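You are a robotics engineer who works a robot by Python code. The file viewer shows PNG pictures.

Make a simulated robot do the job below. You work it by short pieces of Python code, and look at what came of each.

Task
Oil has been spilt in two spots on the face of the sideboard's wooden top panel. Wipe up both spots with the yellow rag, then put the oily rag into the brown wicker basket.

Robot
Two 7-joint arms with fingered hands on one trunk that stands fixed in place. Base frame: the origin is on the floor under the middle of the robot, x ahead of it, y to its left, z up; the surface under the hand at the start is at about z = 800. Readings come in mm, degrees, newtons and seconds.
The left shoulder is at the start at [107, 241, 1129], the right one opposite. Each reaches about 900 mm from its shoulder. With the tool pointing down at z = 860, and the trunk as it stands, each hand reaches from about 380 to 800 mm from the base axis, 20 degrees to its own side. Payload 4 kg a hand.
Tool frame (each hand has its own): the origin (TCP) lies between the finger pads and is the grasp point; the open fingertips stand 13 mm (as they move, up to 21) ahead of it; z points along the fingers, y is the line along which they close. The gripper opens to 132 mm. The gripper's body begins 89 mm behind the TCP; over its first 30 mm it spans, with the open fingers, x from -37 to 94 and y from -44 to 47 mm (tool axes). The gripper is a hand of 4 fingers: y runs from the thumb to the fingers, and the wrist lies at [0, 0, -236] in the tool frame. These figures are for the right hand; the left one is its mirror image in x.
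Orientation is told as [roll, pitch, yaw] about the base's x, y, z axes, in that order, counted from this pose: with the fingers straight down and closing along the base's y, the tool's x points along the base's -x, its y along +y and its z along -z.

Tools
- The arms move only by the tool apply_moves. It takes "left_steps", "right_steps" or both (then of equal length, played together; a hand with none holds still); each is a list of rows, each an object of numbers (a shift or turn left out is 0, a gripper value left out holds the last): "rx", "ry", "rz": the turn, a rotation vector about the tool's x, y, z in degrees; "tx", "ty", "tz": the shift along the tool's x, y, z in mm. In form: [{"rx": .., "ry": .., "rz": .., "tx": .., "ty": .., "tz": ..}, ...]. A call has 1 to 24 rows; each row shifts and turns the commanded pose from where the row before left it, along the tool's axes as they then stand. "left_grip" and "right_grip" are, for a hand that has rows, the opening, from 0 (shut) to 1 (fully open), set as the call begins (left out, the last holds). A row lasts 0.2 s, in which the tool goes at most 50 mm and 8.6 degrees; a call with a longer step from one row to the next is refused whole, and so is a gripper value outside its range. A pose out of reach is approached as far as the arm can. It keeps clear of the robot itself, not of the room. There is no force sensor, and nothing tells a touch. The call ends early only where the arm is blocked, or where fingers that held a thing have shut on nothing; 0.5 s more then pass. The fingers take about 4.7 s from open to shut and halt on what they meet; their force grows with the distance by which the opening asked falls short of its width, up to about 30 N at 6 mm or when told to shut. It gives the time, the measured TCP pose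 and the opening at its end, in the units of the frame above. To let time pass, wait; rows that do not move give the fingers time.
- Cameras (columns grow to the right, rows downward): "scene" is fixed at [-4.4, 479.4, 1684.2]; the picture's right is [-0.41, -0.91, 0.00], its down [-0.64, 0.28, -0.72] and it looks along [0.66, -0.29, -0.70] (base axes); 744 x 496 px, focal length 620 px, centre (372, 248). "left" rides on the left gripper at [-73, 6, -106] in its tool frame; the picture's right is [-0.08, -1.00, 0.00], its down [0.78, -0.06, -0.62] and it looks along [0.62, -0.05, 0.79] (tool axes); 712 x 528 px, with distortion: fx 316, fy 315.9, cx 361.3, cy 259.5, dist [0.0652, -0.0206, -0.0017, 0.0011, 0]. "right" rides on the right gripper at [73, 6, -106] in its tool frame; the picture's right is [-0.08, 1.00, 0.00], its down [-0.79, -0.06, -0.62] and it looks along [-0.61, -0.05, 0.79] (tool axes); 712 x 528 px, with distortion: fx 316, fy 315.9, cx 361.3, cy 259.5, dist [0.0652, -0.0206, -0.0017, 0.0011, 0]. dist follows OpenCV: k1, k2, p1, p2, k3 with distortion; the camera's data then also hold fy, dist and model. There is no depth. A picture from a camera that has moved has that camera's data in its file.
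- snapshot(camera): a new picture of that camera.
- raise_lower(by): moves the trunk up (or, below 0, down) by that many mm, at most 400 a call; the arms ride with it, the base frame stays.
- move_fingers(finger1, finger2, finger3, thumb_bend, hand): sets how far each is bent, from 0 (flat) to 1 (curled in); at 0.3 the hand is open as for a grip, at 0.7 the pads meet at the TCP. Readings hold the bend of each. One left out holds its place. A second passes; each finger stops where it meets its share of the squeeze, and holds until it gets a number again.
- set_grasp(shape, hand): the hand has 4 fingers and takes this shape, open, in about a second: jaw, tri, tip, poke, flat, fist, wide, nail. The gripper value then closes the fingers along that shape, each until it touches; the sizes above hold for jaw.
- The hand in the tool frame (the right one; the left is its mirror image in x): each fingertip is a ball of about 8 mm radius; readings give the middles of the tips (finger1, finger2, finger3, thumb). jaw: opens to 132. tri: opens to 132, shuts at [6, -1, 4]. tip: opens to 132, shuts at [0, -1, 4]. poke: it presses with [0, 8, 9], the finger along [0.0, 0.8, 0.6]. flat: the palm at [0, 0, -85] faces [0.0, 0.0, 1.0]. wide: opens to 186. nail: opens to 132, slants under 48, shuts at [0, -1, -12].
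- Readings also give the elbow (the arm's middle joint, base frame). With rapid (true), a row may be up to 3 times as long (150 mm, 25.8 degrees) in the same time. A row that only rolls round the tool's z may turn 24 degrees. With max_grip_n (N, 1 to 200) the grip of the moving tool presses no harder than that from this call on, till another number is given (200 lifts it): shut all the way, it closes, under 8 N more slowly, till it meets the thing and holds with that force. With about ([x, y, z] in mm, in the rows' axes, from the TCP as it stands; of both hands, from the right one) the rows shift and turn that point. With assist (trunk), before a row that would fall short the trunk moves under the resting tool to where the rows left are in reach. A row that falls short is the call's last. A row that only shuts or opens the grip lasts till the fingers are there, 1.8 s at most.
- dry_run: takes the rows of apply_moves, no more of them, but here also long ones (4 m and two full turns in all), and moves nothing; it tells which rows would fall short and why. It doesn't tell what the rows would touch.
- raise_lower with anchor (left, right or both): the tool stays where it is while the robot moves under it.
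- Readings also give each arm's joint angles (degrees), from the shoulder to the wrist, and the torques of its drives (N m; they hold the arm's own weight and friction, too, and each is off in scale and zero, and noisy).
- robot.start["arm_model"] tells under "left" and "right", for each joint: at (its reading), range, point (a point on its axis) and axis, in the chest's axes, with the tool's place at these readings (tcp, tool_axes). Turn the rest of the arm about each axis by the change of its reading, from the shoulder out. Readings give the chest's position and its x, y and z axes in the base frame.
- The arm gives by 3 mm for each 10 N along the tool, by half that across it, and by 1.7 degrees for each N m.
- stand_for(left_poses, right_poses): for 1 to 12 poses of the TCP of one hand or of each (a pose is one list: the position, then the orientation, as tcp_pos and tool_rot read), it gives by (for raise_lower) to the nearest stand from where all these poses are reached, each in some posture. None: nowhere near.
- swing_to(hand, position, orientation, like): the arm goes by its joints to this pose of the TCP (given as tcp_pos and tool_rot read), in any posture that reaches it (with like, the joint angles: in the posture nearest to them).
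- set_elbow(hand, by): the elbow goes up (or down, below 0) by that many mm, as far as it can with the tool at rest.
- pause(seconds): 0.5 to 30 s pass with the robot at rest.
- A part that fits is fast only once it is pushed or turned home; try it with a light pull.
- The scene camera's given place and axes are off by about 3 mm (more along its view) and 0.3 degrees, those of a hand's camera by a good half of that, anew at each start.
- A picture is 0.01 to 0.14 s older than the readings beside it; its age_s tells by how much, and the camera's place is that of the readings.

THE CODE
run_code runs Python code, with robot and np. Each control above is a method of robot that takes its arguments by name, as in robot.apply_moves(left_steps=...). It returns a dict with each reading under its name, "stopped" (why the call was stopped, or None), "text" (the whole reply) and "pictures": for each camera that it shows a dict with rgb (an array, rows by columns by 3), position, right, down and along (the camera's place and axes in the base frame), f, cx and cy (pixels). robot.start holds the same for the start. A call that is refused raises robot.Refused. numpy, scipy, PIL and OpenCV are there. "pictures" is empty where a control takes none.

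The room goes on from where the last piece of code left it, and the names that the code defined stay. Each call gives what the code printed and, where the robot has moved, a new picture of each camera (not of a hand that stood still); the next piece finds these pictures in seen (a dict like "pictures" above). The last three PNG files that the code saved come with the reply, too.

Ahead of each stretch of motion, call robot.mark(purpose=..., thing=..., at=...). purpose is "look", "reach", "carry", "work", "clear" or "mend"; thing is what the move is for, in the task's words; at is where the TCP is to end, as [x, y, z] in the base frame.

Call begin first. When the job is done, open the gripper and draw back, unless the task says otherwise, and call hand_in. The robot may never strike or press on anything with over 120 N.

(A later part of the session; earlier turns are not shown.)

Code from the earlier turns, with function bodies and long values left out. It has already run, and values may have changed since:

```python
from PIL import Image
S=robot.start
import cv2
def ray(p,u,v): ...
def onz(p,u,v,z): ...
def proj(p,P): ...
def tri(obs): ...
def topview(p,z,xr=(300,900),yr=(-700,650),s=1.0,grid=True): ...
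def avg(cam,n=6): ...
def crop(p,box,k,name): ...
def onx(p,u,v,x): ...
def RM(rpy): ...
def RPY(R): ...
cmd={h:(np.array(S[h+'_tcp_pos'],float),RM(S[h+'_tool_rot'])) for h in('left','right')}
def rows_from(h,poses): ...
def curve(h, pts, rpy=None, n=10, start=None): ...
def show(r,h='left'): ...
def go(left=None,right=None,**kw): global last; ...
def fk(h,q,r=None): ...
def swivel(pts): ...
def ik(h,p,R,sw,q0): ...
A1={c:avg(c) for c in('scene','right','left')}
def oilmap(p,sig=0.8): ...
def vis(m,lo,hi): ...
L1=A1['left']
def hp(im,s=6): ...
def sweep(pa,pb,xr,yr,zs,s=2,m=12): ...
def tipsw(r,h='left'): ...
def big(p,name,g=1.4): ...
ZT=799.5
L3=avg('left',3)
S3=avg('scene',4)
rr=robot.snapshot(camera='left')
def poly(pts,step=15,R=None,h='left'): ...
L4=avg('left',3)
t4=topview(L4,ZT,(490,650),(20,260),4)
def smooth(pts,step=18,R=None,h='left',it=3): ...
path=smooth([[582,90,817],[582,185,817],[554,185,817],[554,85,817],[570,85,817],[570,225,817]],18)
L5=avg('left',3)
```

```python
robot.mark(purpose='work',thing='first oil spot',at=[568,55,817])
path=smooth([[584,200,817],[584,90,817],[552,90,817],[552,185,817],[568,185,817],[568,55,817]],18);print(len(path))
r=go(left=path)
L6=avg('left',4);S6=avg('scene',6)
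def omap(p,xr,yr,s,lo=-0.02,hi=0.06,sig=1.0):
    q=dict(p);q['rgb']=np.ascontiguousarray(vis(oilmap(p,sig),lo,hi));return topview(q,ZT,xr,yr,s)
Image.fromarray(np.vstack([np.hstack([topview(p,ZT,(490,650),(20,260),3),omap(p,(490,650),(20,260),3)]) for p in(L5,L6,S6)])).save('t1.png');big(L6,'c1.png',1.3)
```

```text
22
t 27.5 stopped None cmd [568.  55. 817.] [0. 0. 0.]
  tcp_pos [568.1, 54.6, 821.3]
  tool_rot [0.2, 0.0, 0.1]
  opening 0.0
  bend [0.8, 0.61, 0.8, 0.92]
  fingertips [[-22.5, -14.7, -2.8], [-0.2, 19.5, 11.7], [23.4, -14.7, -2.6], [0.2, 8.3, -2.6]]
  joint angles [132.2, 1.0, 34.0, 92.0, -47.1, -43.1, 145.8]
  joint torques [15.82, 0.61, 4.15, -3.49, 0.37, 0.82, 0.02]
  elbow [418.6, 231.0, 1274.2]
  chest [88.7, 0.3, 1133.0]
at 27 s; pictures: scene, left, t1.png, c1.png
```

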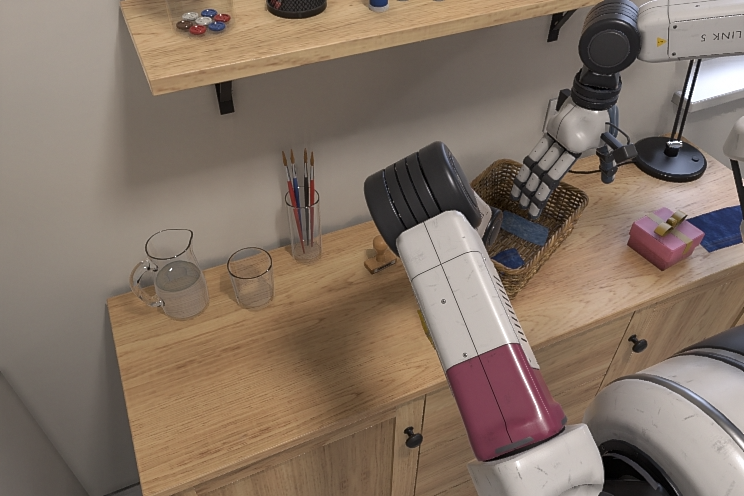

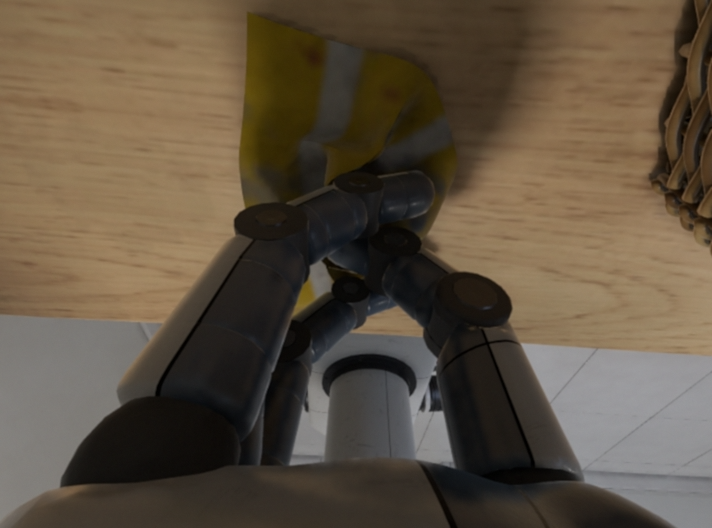

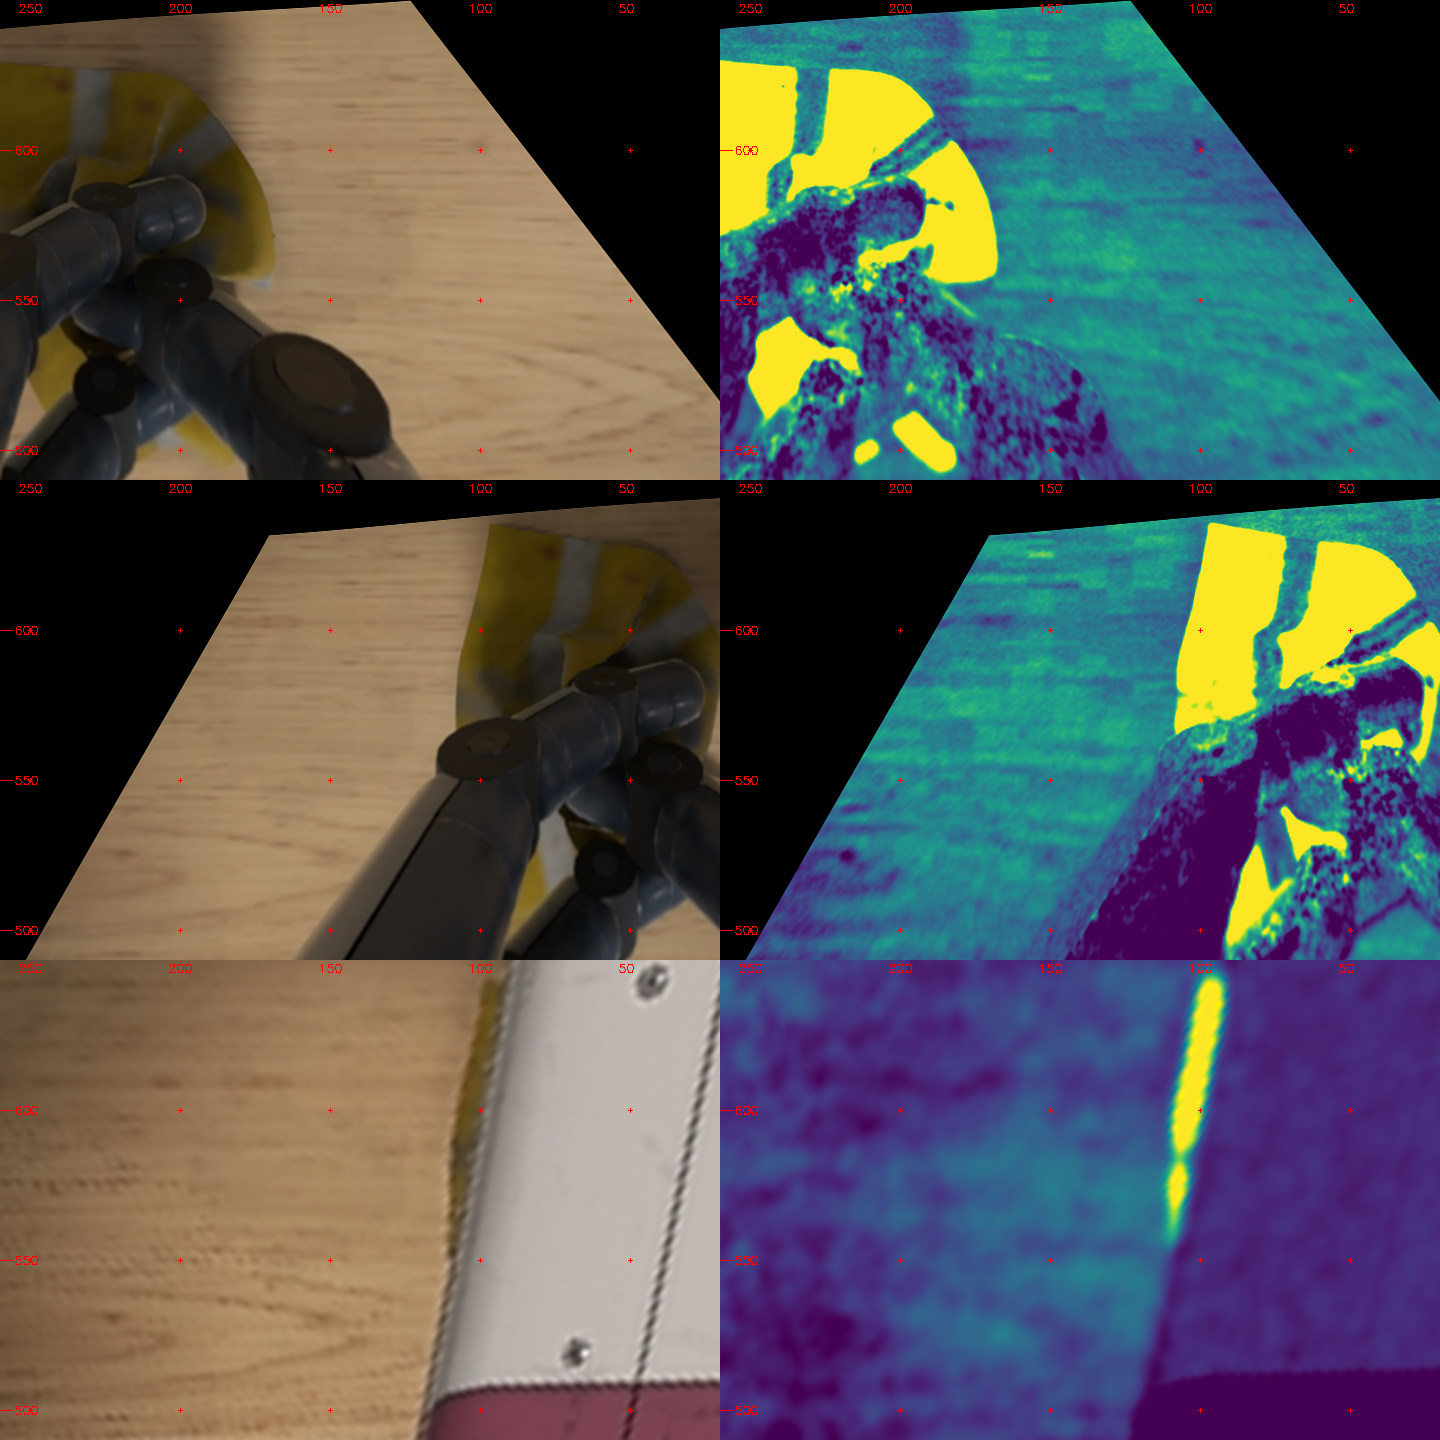

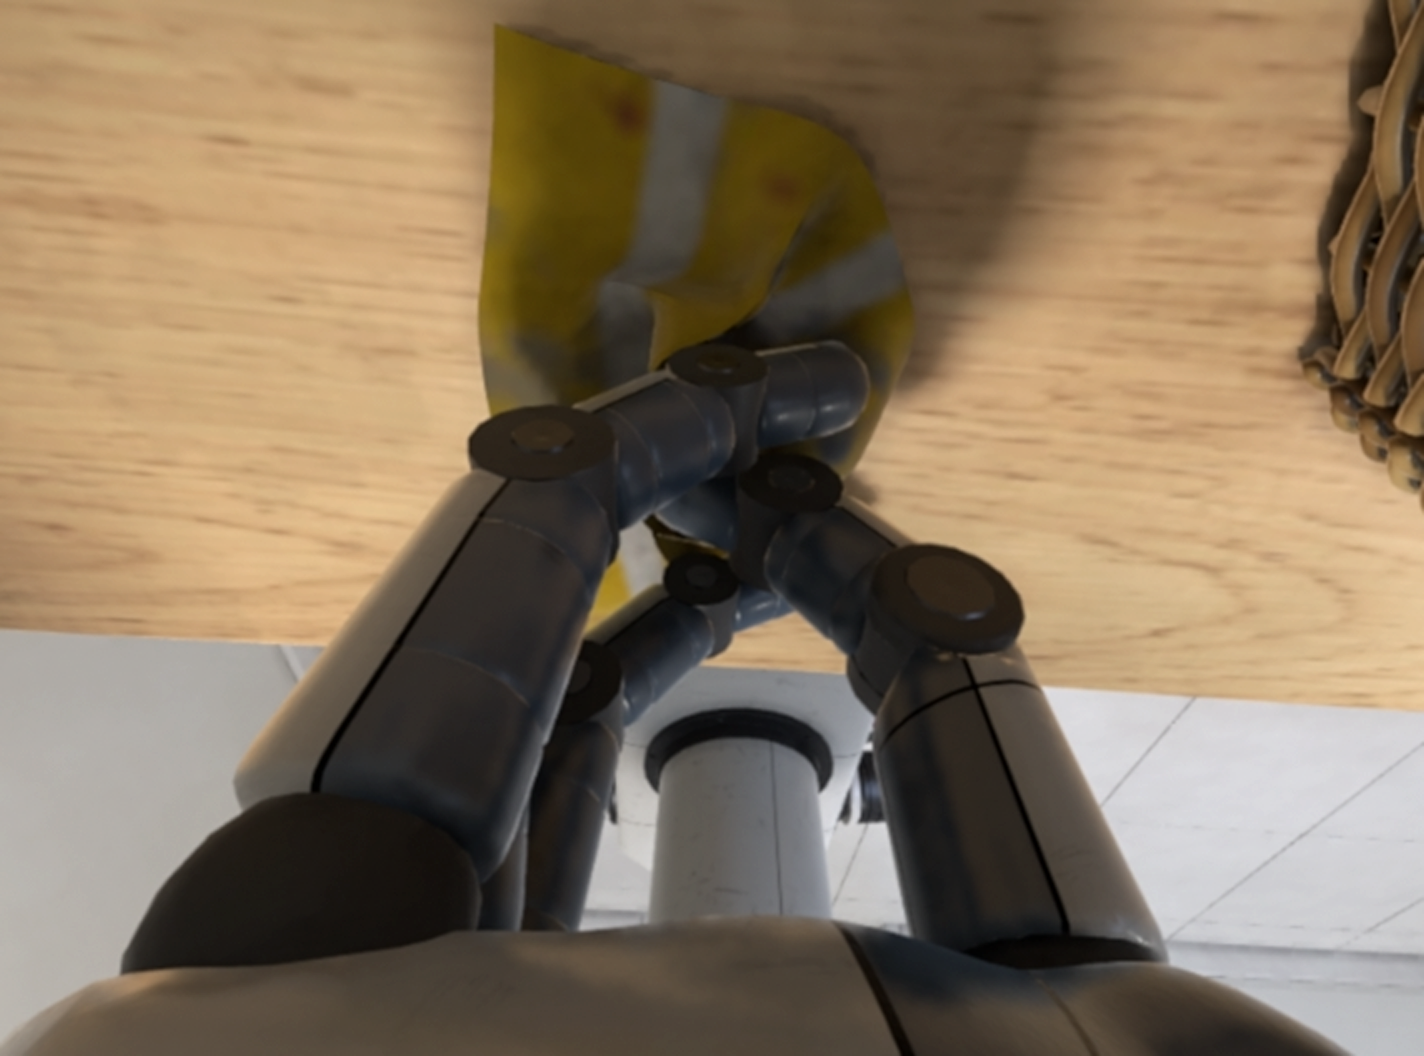

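```python
hm=np.zeros((528,712),'u1')
cv2.fillPoly(hm,[np.array([(105,528),(98,340),(125,255),(150,228),(205,228),(218,360),(250,480),(480,480),(518,350),(508,255),(535,150),(590,140),(635,170),(688,245),(688,460),(680,528)])],1)
def seenfrom(P,R,pts):
    c=dict(A1['right']);Rs=RM(S['right_tool_rot']);T=R@Rs.T
    c['position']=P+T@(A1['right']['position']-np.array(S['right_tcp_pos']))
    for k in('right','down','along'):c[k]=T@A1['right'][k]
    uv=proj(c,pts);ok=(uv[:,0]>2)&(uv[:,0]<710)&(uv[:,1]>2)&(uv[:,1]<526)
    ok[ok]=hm[uv[ok,1].astype(int),uv[ok,0].astype(int)]==0;return ok
g=lambda xs,ys:np.array([[x,y,800] for x in xs for y in ys],float)
A=g(range(780,900,15),range(-400,-260,15));B=g(range(490,660,20),range(-765,-550,20))
res=[]
for x in(440,470,500):
  for y in(-280,-330,-380):
    for yaw in(0,-10,-20,-30,-40):
      for roll in(0,-10,-20):
        P=np.array([x,y,1108.]);R=RM([roll,0,yaw]);res.append((round(seenfrom(P,R,A).mean()+seenfrom(P,R,B).mean(),2),x,y,yaw,roll))
print(sorted(res,reverse=True)[:25])
crop(S6,(540,0,744,280),5,'c1.png')
for u,v in[(675,148),(697,60)]:
    print([onx(S6,u,v,x) for x in(700,760,810)])
```

```text
[(np.float64(2.0), 500, -280, 0, -10), (np.float64(2.0), 500, -280, 0, -20), (np.float64(2.0), 500, -280, -10, -20), (np.float64(2.0), 500, -330, 0, -10), (np.float64(2.0), 500, -330, 0, -20), (np.float64(2.0), 500, -380, 0, 0), (np.float64(2.0), 500, -380, 0, -10), (np.float64(2.0), 470, -280, 0, -10), (np.float64(2.0), 470, -280, 0, -20), (np.float64(2.0), 470, -280, -10, -20), (np.float64(2.0), 470, -330, 0, -10), (np.float64(2.0), 470, -330, 0, -20), (np.float64(2.0), 470, -380, 0, -10), (np.float64(2.0), 470, -380, 0, -20), (np.float64(2.0), 440, -280, 0, -20), (np.float64(2.0), 440, -280, -10, -20), (np.float64(2.0), 440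, -330, 0, -20), (np.float64(2.0), 440, -330, -10, -20), (np.float64(2.0), 440, -380, 0, -20), (np.float64(1.99), 500, -380, 0, -20), (np.float64(1.99), 440, -380, -10, -10), (np.float64(1.98), 500, -330, 0, 0), (np.float64(1.98), 470, -330, -10, -20), (np.float64(1.98), 470, -380, -10, -10), (np.float64(1.97), 500, -330, -10, -10)]
[array([ 700. , -512.6,  951.5]), array([ 760. , -597.1,  889.1]), array([ 810. , -667.6,  837.1])]
[array([ 700. , -475. , 1152.4]), array([ 760. , -556.3, 1107.1]), array([ 810. , -624.1, 1069.4])]
at 27 s; pictures: c1.png
```

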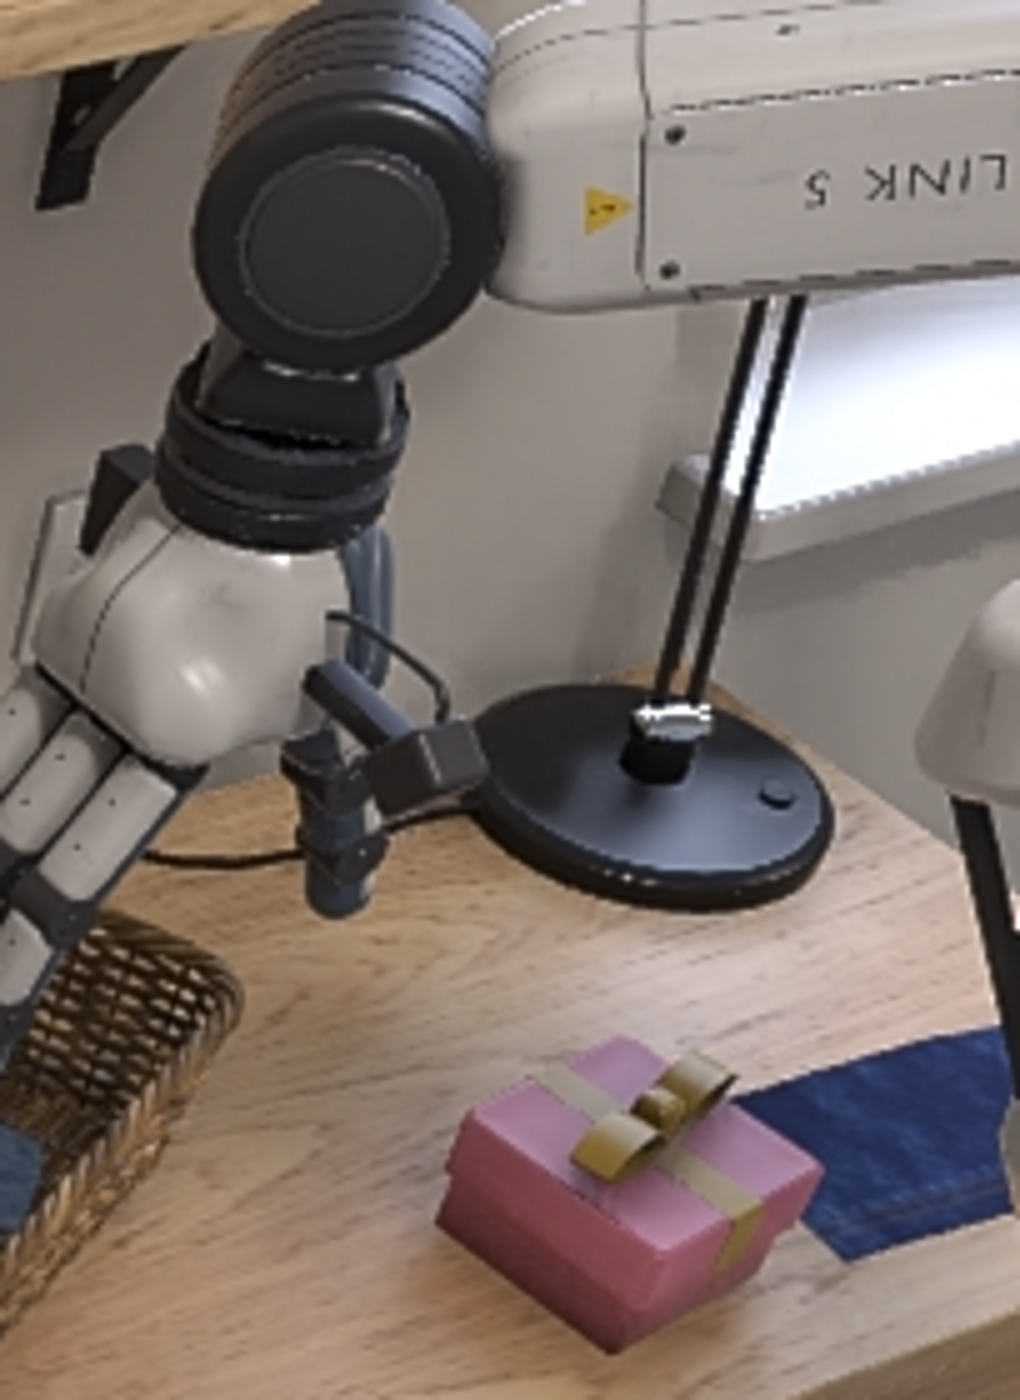

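```python
path=curve('right',[[470,-335,1100]],[-10,0,0],n=8)
d=robot.dry_run(right_steps=rows_from('right',path));print(d['text'])
if 'fall short' not in d['text']:
    robot.mark(purpose='look',thing='second oil spot',at=[470,-335,1100])
    r=go(right=path)
    R7=avg('right',5);S7=avg('scene',5)
    big(R7,'c1.png',1.1)
    Image.fromarray(topview(R7,ZT,(440,960),(-820,0),2)).save('t1.png')
    Image.fromarray(topview(S7,803,(440,960),(-820,0),2)).save('t2.png')
```

```text
every row is in reach
right fingertips at the last pose, as now bent (base frame): [[447.0, -262.0, 1082.0], [470.0, -262.0, 1082.0], [493.0, -262.0, 1082.0], [470.0, -409.0, 1109.0]]
t 29.9 stopped None cmd [ 470. -335. 1100.] [-10.   0.   0.]
  tcp_pos [468.2, -333.4, 1099.7]
  tool_rot [-9.9, 0.2, -0.3]
  opening 132.0
  bend [0.3, 0.3, 0.3, 0.3]
  fingertips [[22.9, 73.4, 5.0], [-0.6, 74.2, 5.0], [-23.2, 74.2, 5.9], [0.5, -75.0, 4.1]]
  joint angles [160.3, 55.4, 54.2, 112.4, 116.0, 100.1, 137.3]
  joint torques [10.2, -8.41, 5.95, -2.46, 0.08, 0.07, 0.14]
  elbow [236.2, -510.0, 1298.8]
  chest [88.6, 0.1, 1133.1]
at 30 s; pictures: scene, right, c1.png, t1.png, t2.png
```

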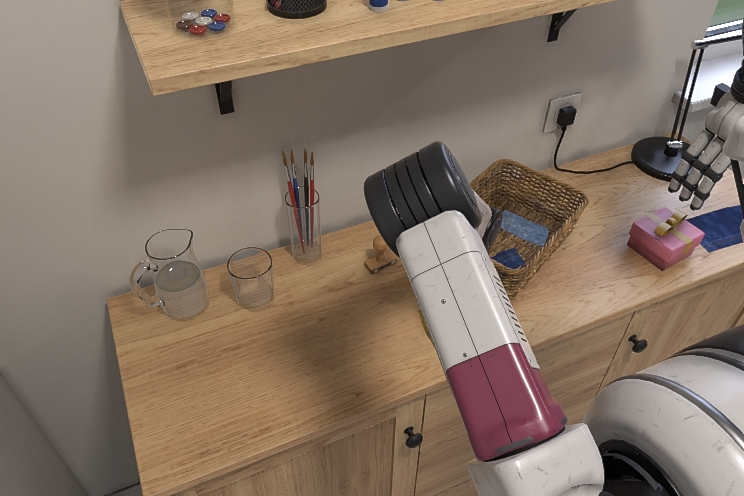

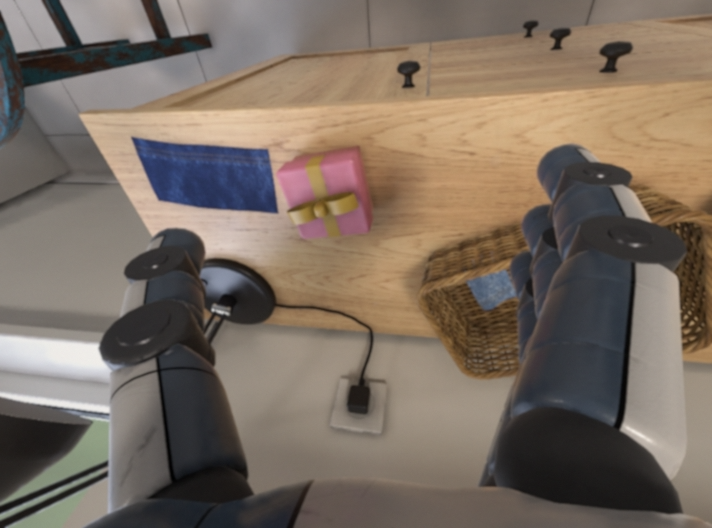

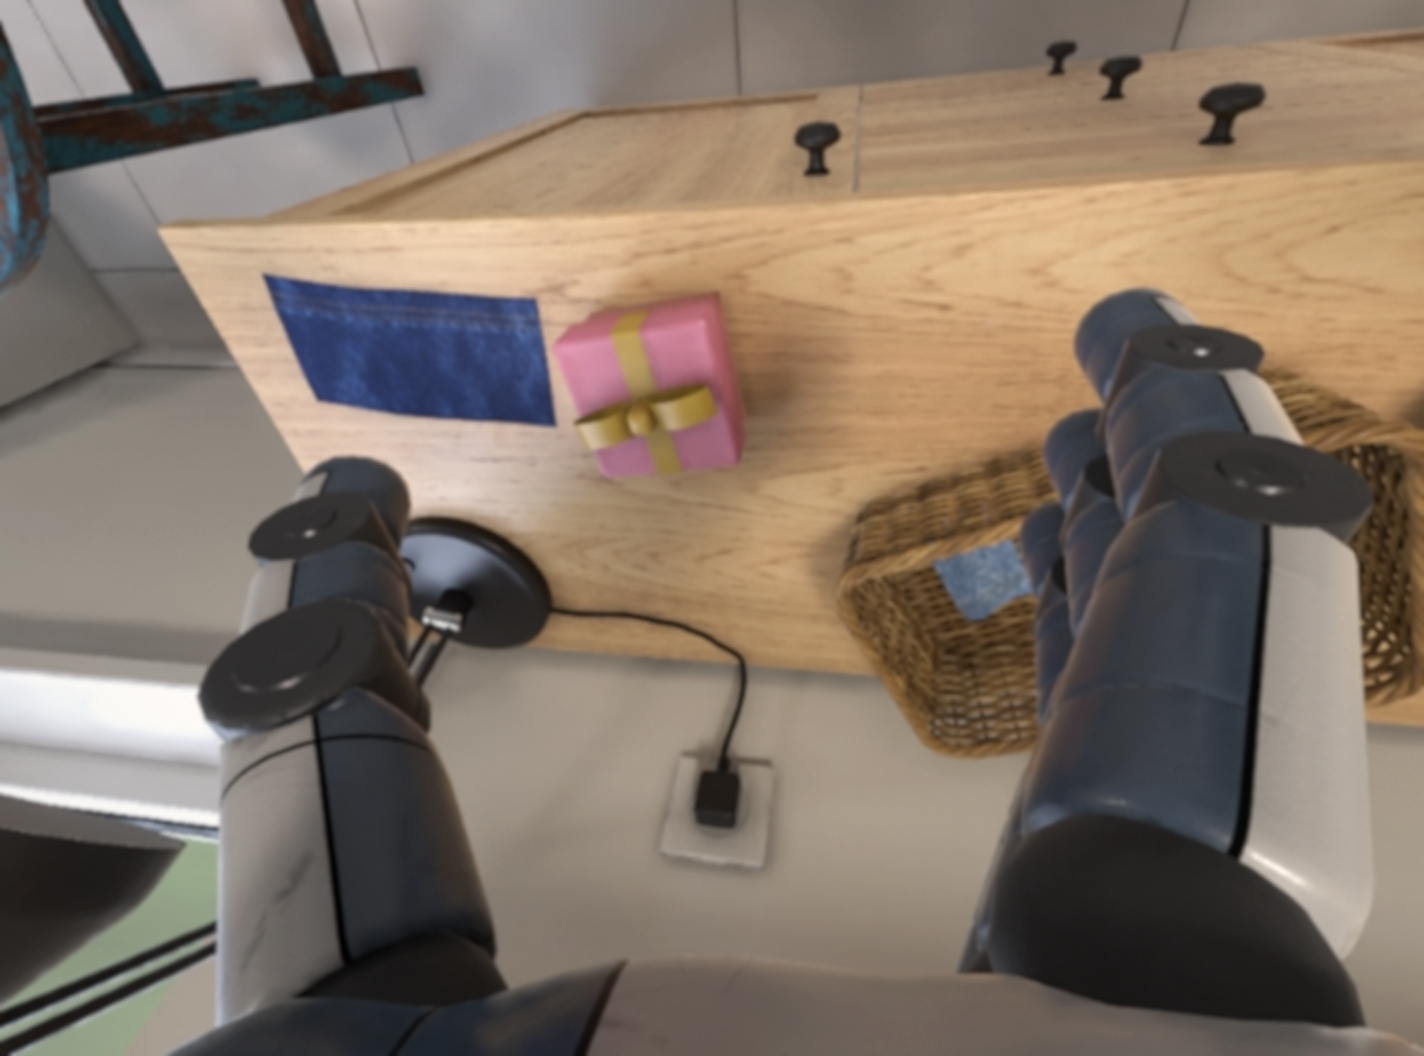

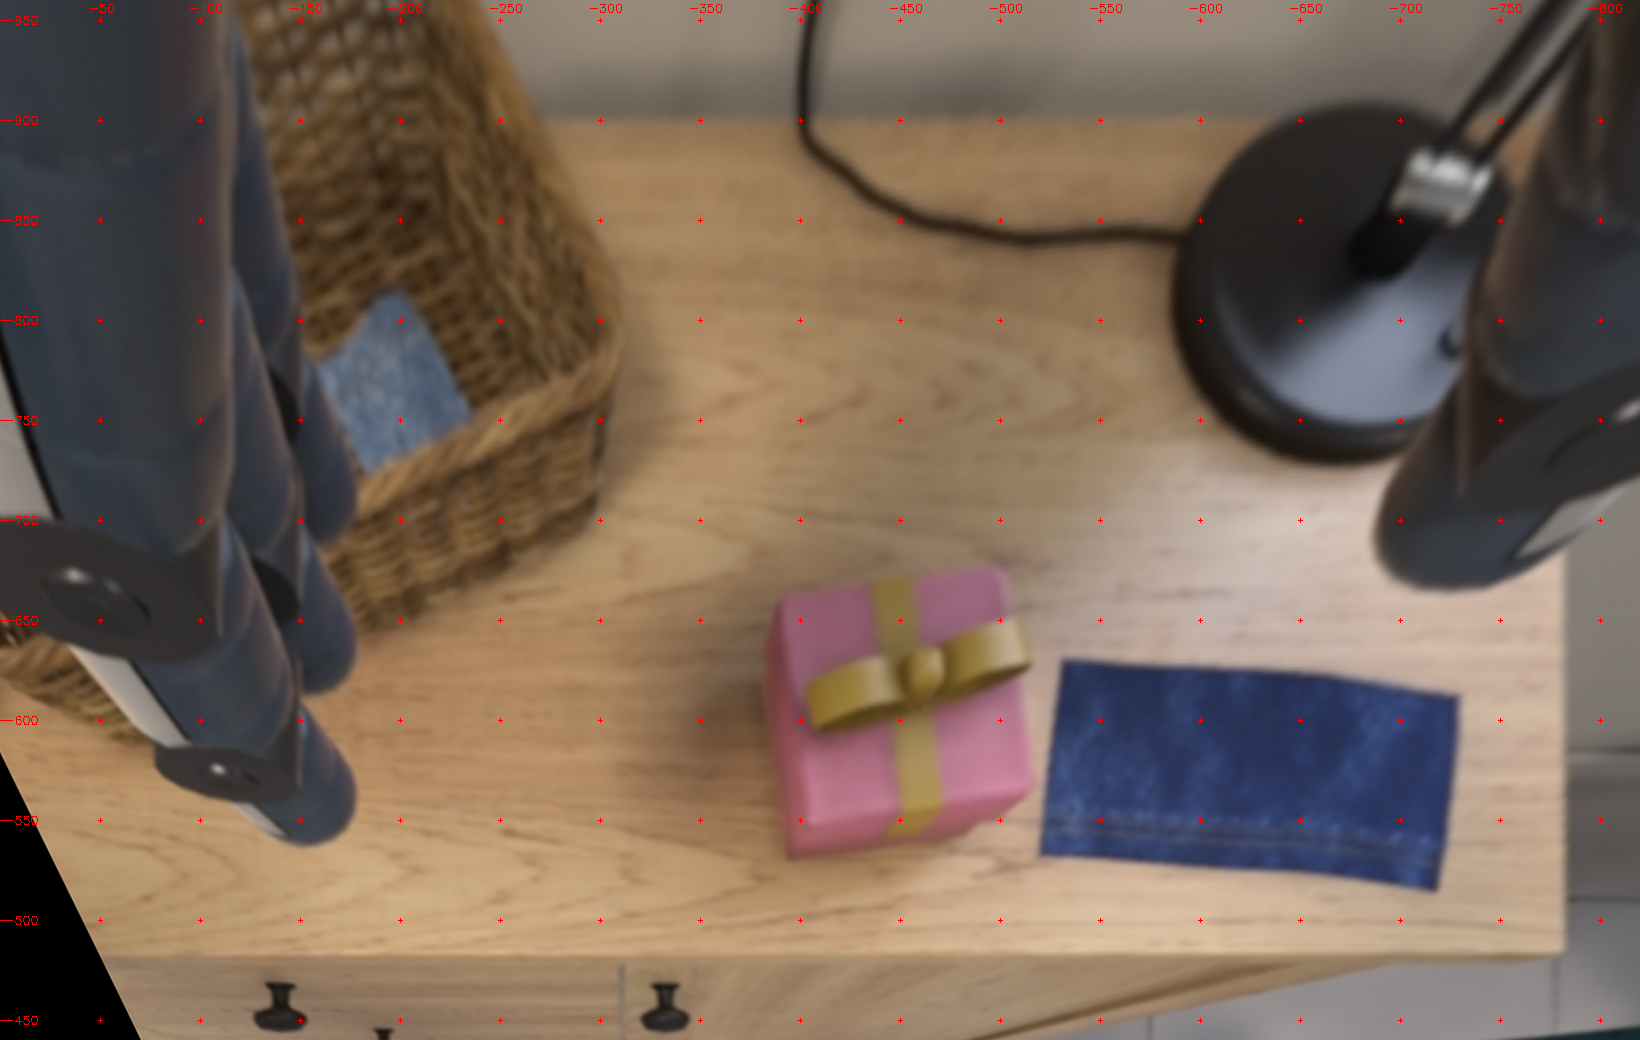

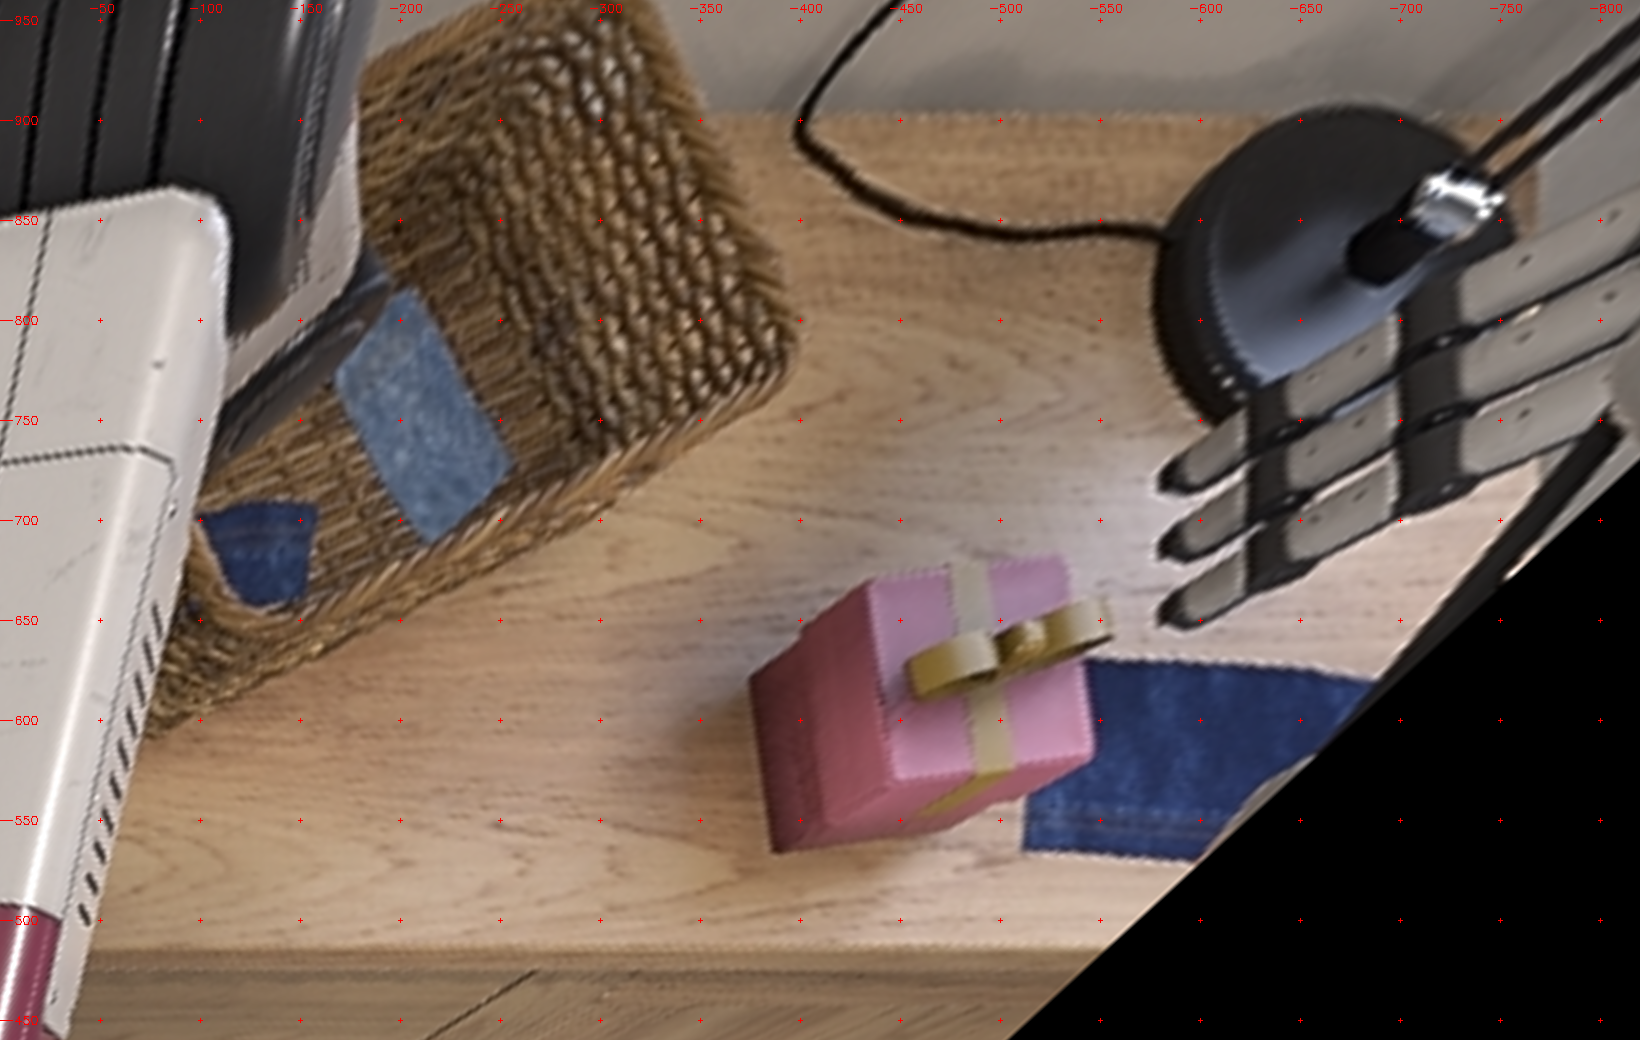

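```python
def flat(p,xr,yr,s=1.2,z=ZT,amp=0.06,sg=4):
    t=topview(p,z,xr,yr,s,False).astype('f4')+2
    l=np.log(t);wood=((l[...,0]-l[...,2]>0.15)&(l[...,0]-l[...,2]<0.8)&(t[...,0]>70)).astype('u1')
    w=cv2.erode(wood,np.ones((7,7),'u1')).astype('f4');g=l[...,0]*0.5+l[...,2]*0.5
    B=lambda a,k:cv2.GaussianBlur(a*w,(0,0),k*s)/(cv2.GaussianBlur(w,(0,0),k*s)+1e-4)
    d=(B(g,sg)-B(g,35))*w
    im=np.repeat(np.clip(128+d/amp*127,0,255).astype('u1')[...,None],3,2);im[w==0]=(0,0,60);im=np.ascontiguousarray(im)
    for x in range(500,xr[1],100):
        for y in range(int(np.ceil(yr[0]/100)*100),yr[1],100):cv2.drawMarker(im,(int((yr[1]-y)*s),int((xr[1]-x)*s)),(255,0,0),cv2.MARKER_CROSS,5)
    for y in range(int(np.ceil(yr[0]/100)*100),yr[1],100):cv2.putText(im,str(y),(int((yr[1]-y)*s)-12,12),0,0.4,(255,0,0),1)
    return im
X=(470,910);Y=(-790,630)
Image.fromarray(np.vstack([flat(p,X,Y,1.1,803,0.1) for p in(A1['scene'],S7)])).save('t1.png')
Image.fromarray(np.vstack([flat(p,X,Y,1.1,ZT,0.1) for p in(A1['right'],R7)])).save('t2.png')
Image.fromarray(np.vstack([flat(p,(470,680),(-100,630),1.6,ZT,0.1,2.5) for p in(L1,L3,L5,L6)])).save('t3.png')
```

```text
at 30 s; pictures: t1.png, t2.png, t3.png
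```

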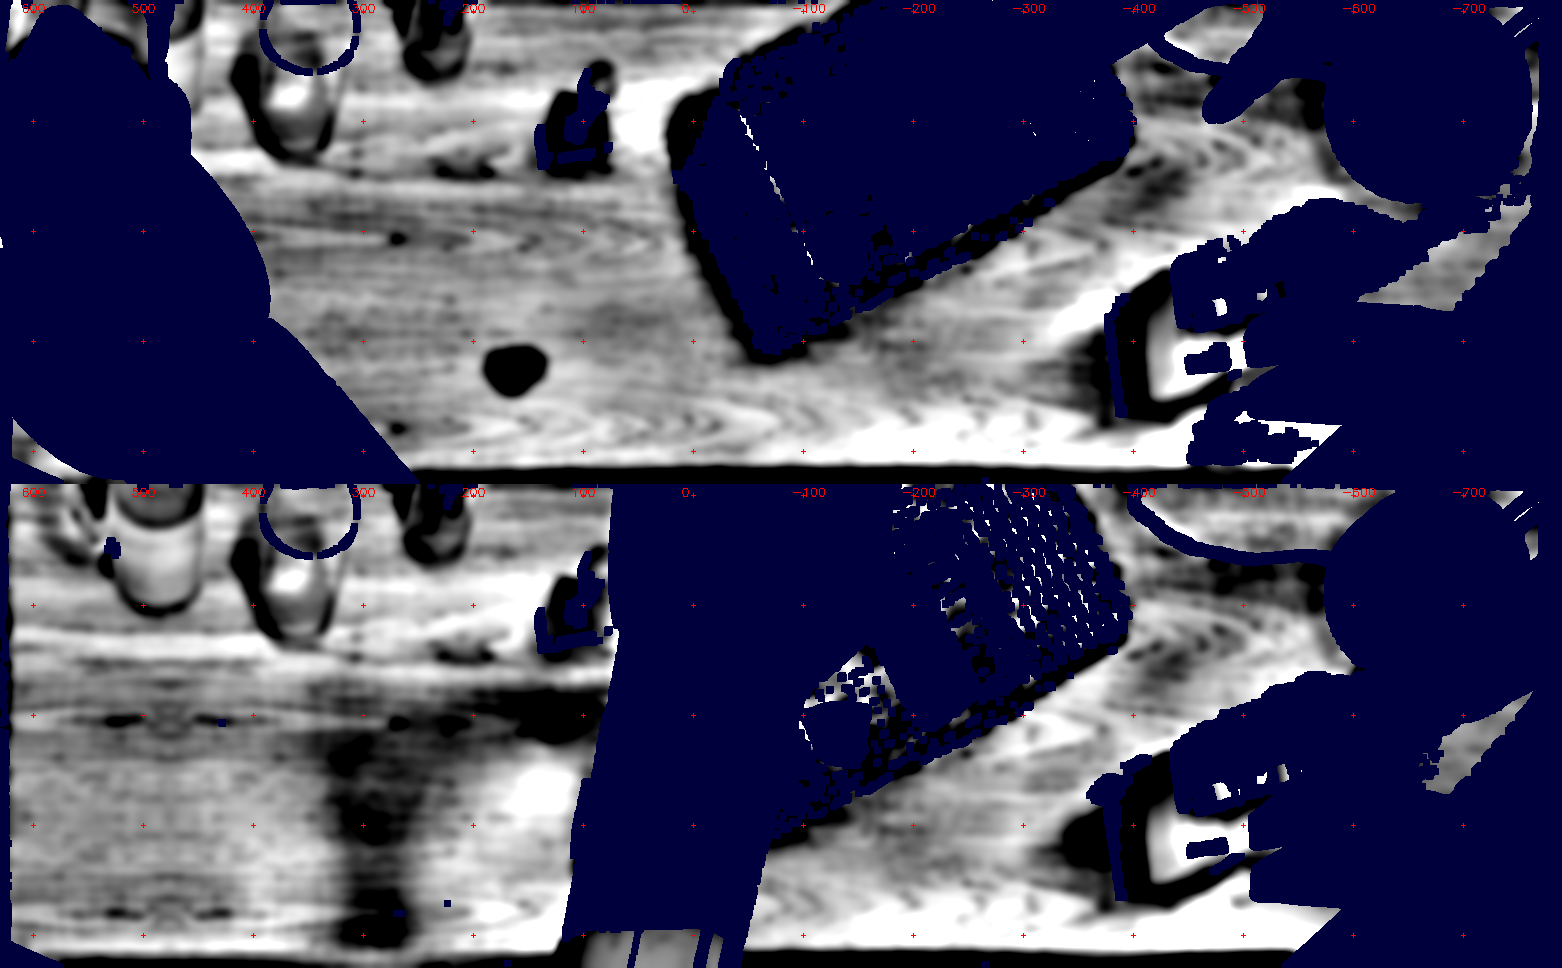

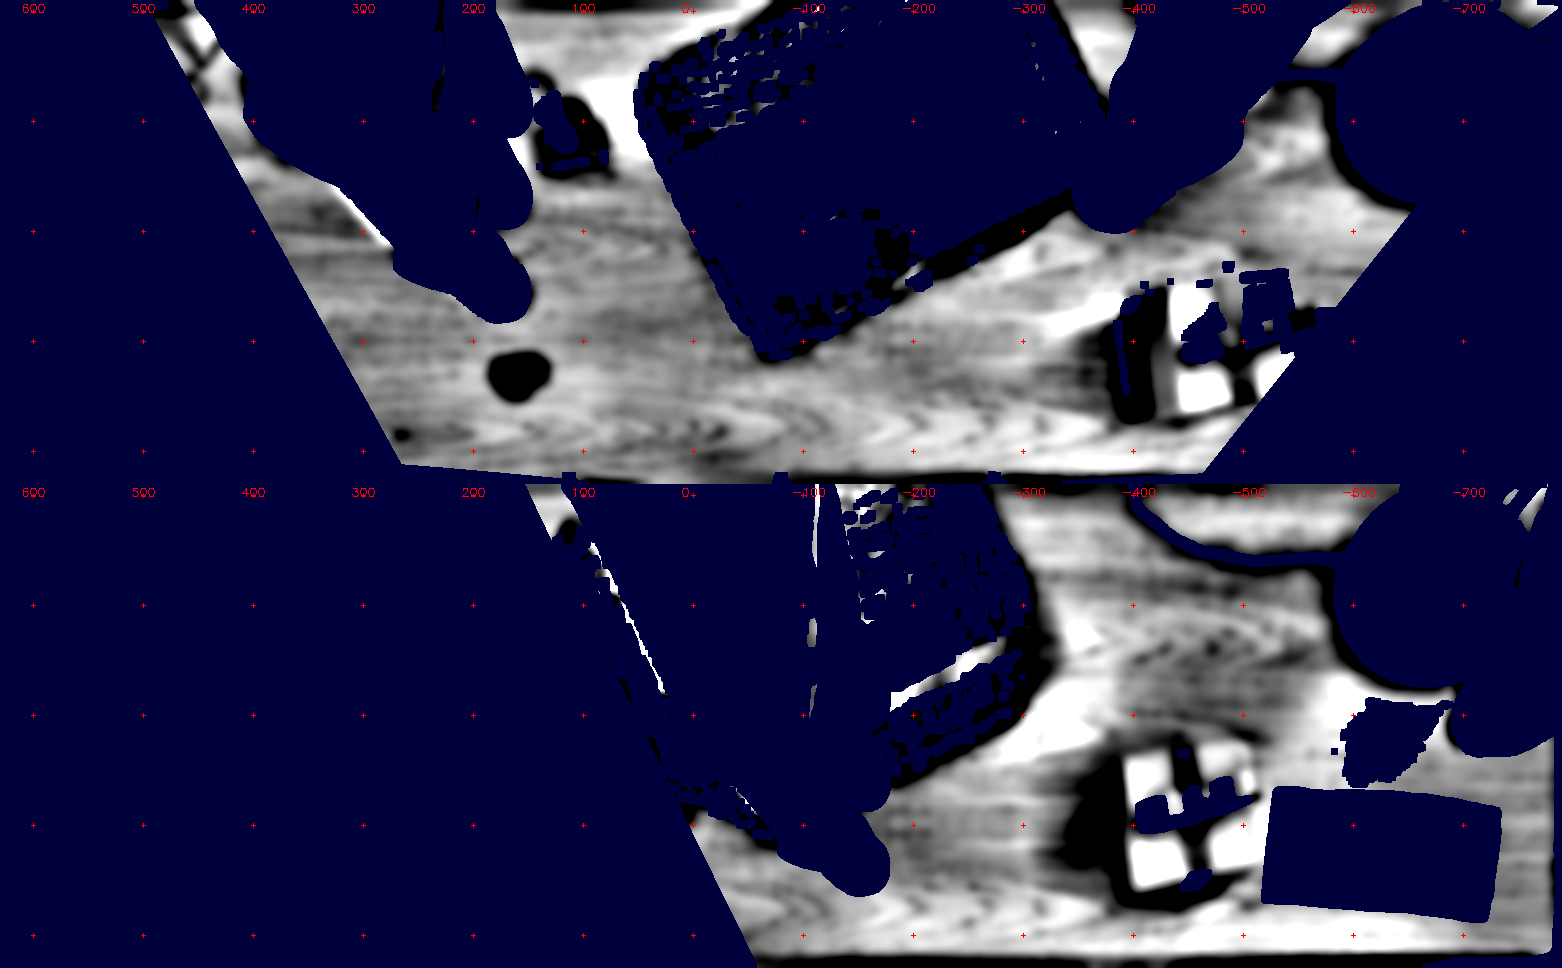

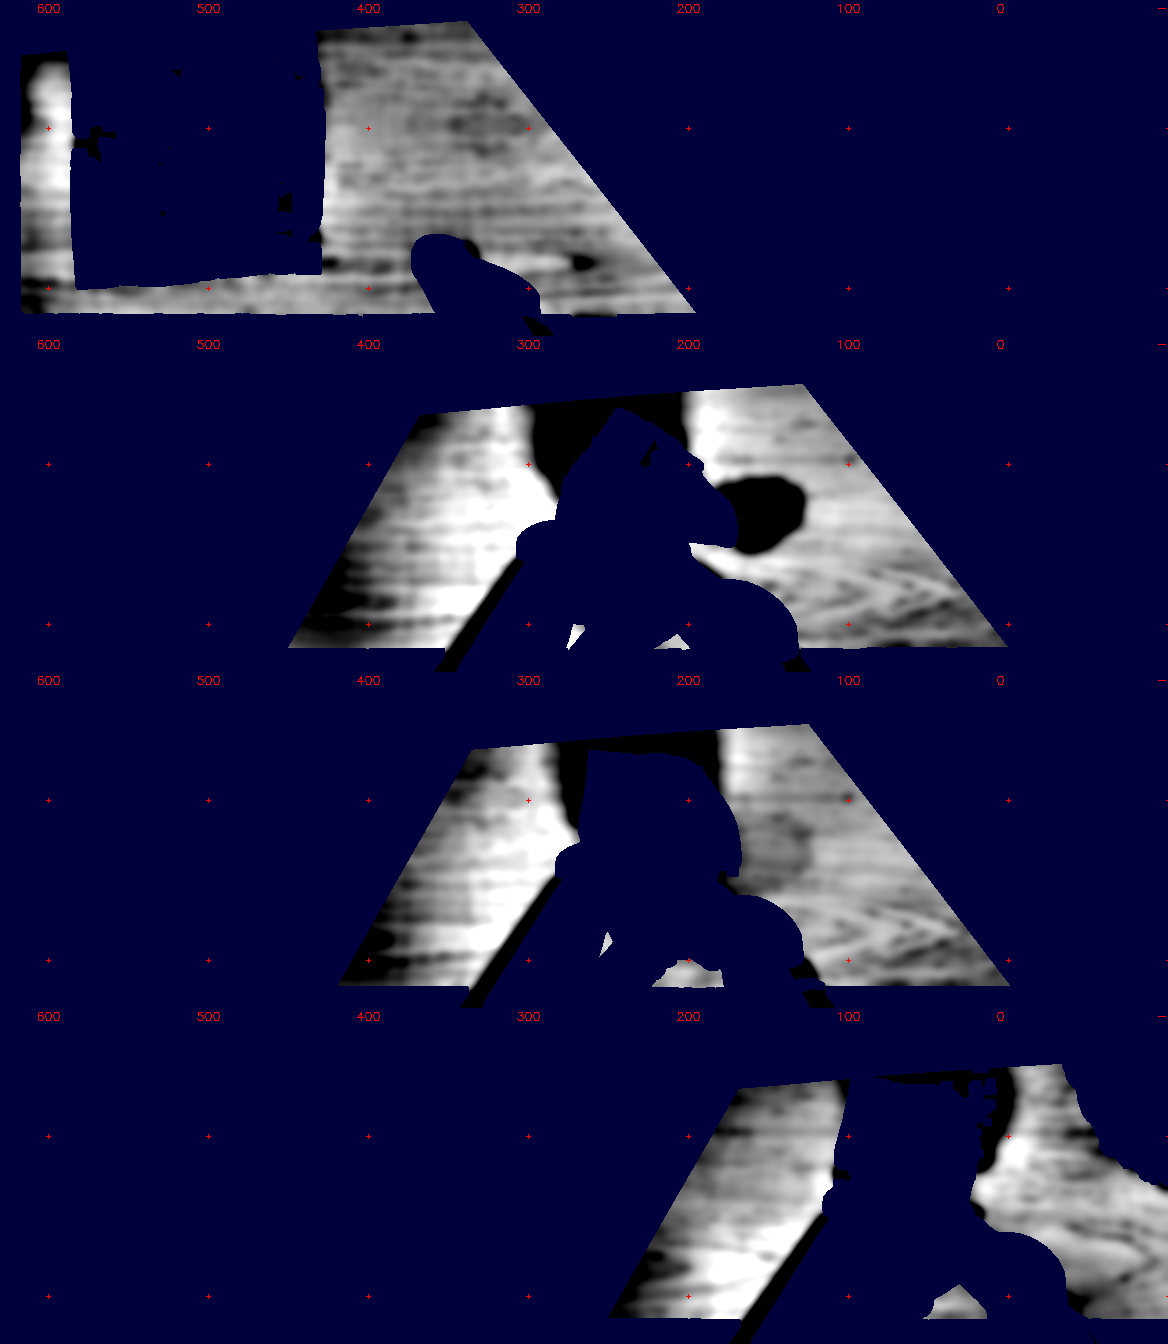

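```python
def enh(im,k=2.5):
    im=im.astype('f4');m=np.median(im.reshape(-1,3),0);return np.clip((im-m)*k+150,0,255).astype('u1')
Image.fromarray(np.vstack([np.hstack([enh(topview(p,z,(520,620),(105,215),7,False),3) for p,z in row]) for row in(((A1['scene'],805),(A1['right'],801)),((L3,801),(L4,801)))])).save('t1.png')
def cr(p,box,k,g=1.0):
    x0,y0,x1,y1=box;return np.clip(cv2.resize(p['rgb'][y0:y1,x0:x1],None,fx=k,fy=k,interpolation=cv2.INTER_CUBIC)*g,0,255).astype('u1')
Image.fromarray(np.vstack([np.hstack([cr(R7,(250,125,400,265),5),cr(A1['right'],(10,90,160,230),5)]),np.hstack([cr(S7,(594,170,744,310),5),cr(S7,(200,185,350,325),5)])])).save('t2.png')
Image.fromarray(np.hstack([cr(A1['scene'],(400,140,600,320),4,1.4),cr(S7,(400,140,600,320),4,1.4)])).save('t3.png')
```

```text
at 30 s; pictures: t1.png, t2.png, t3.png
```

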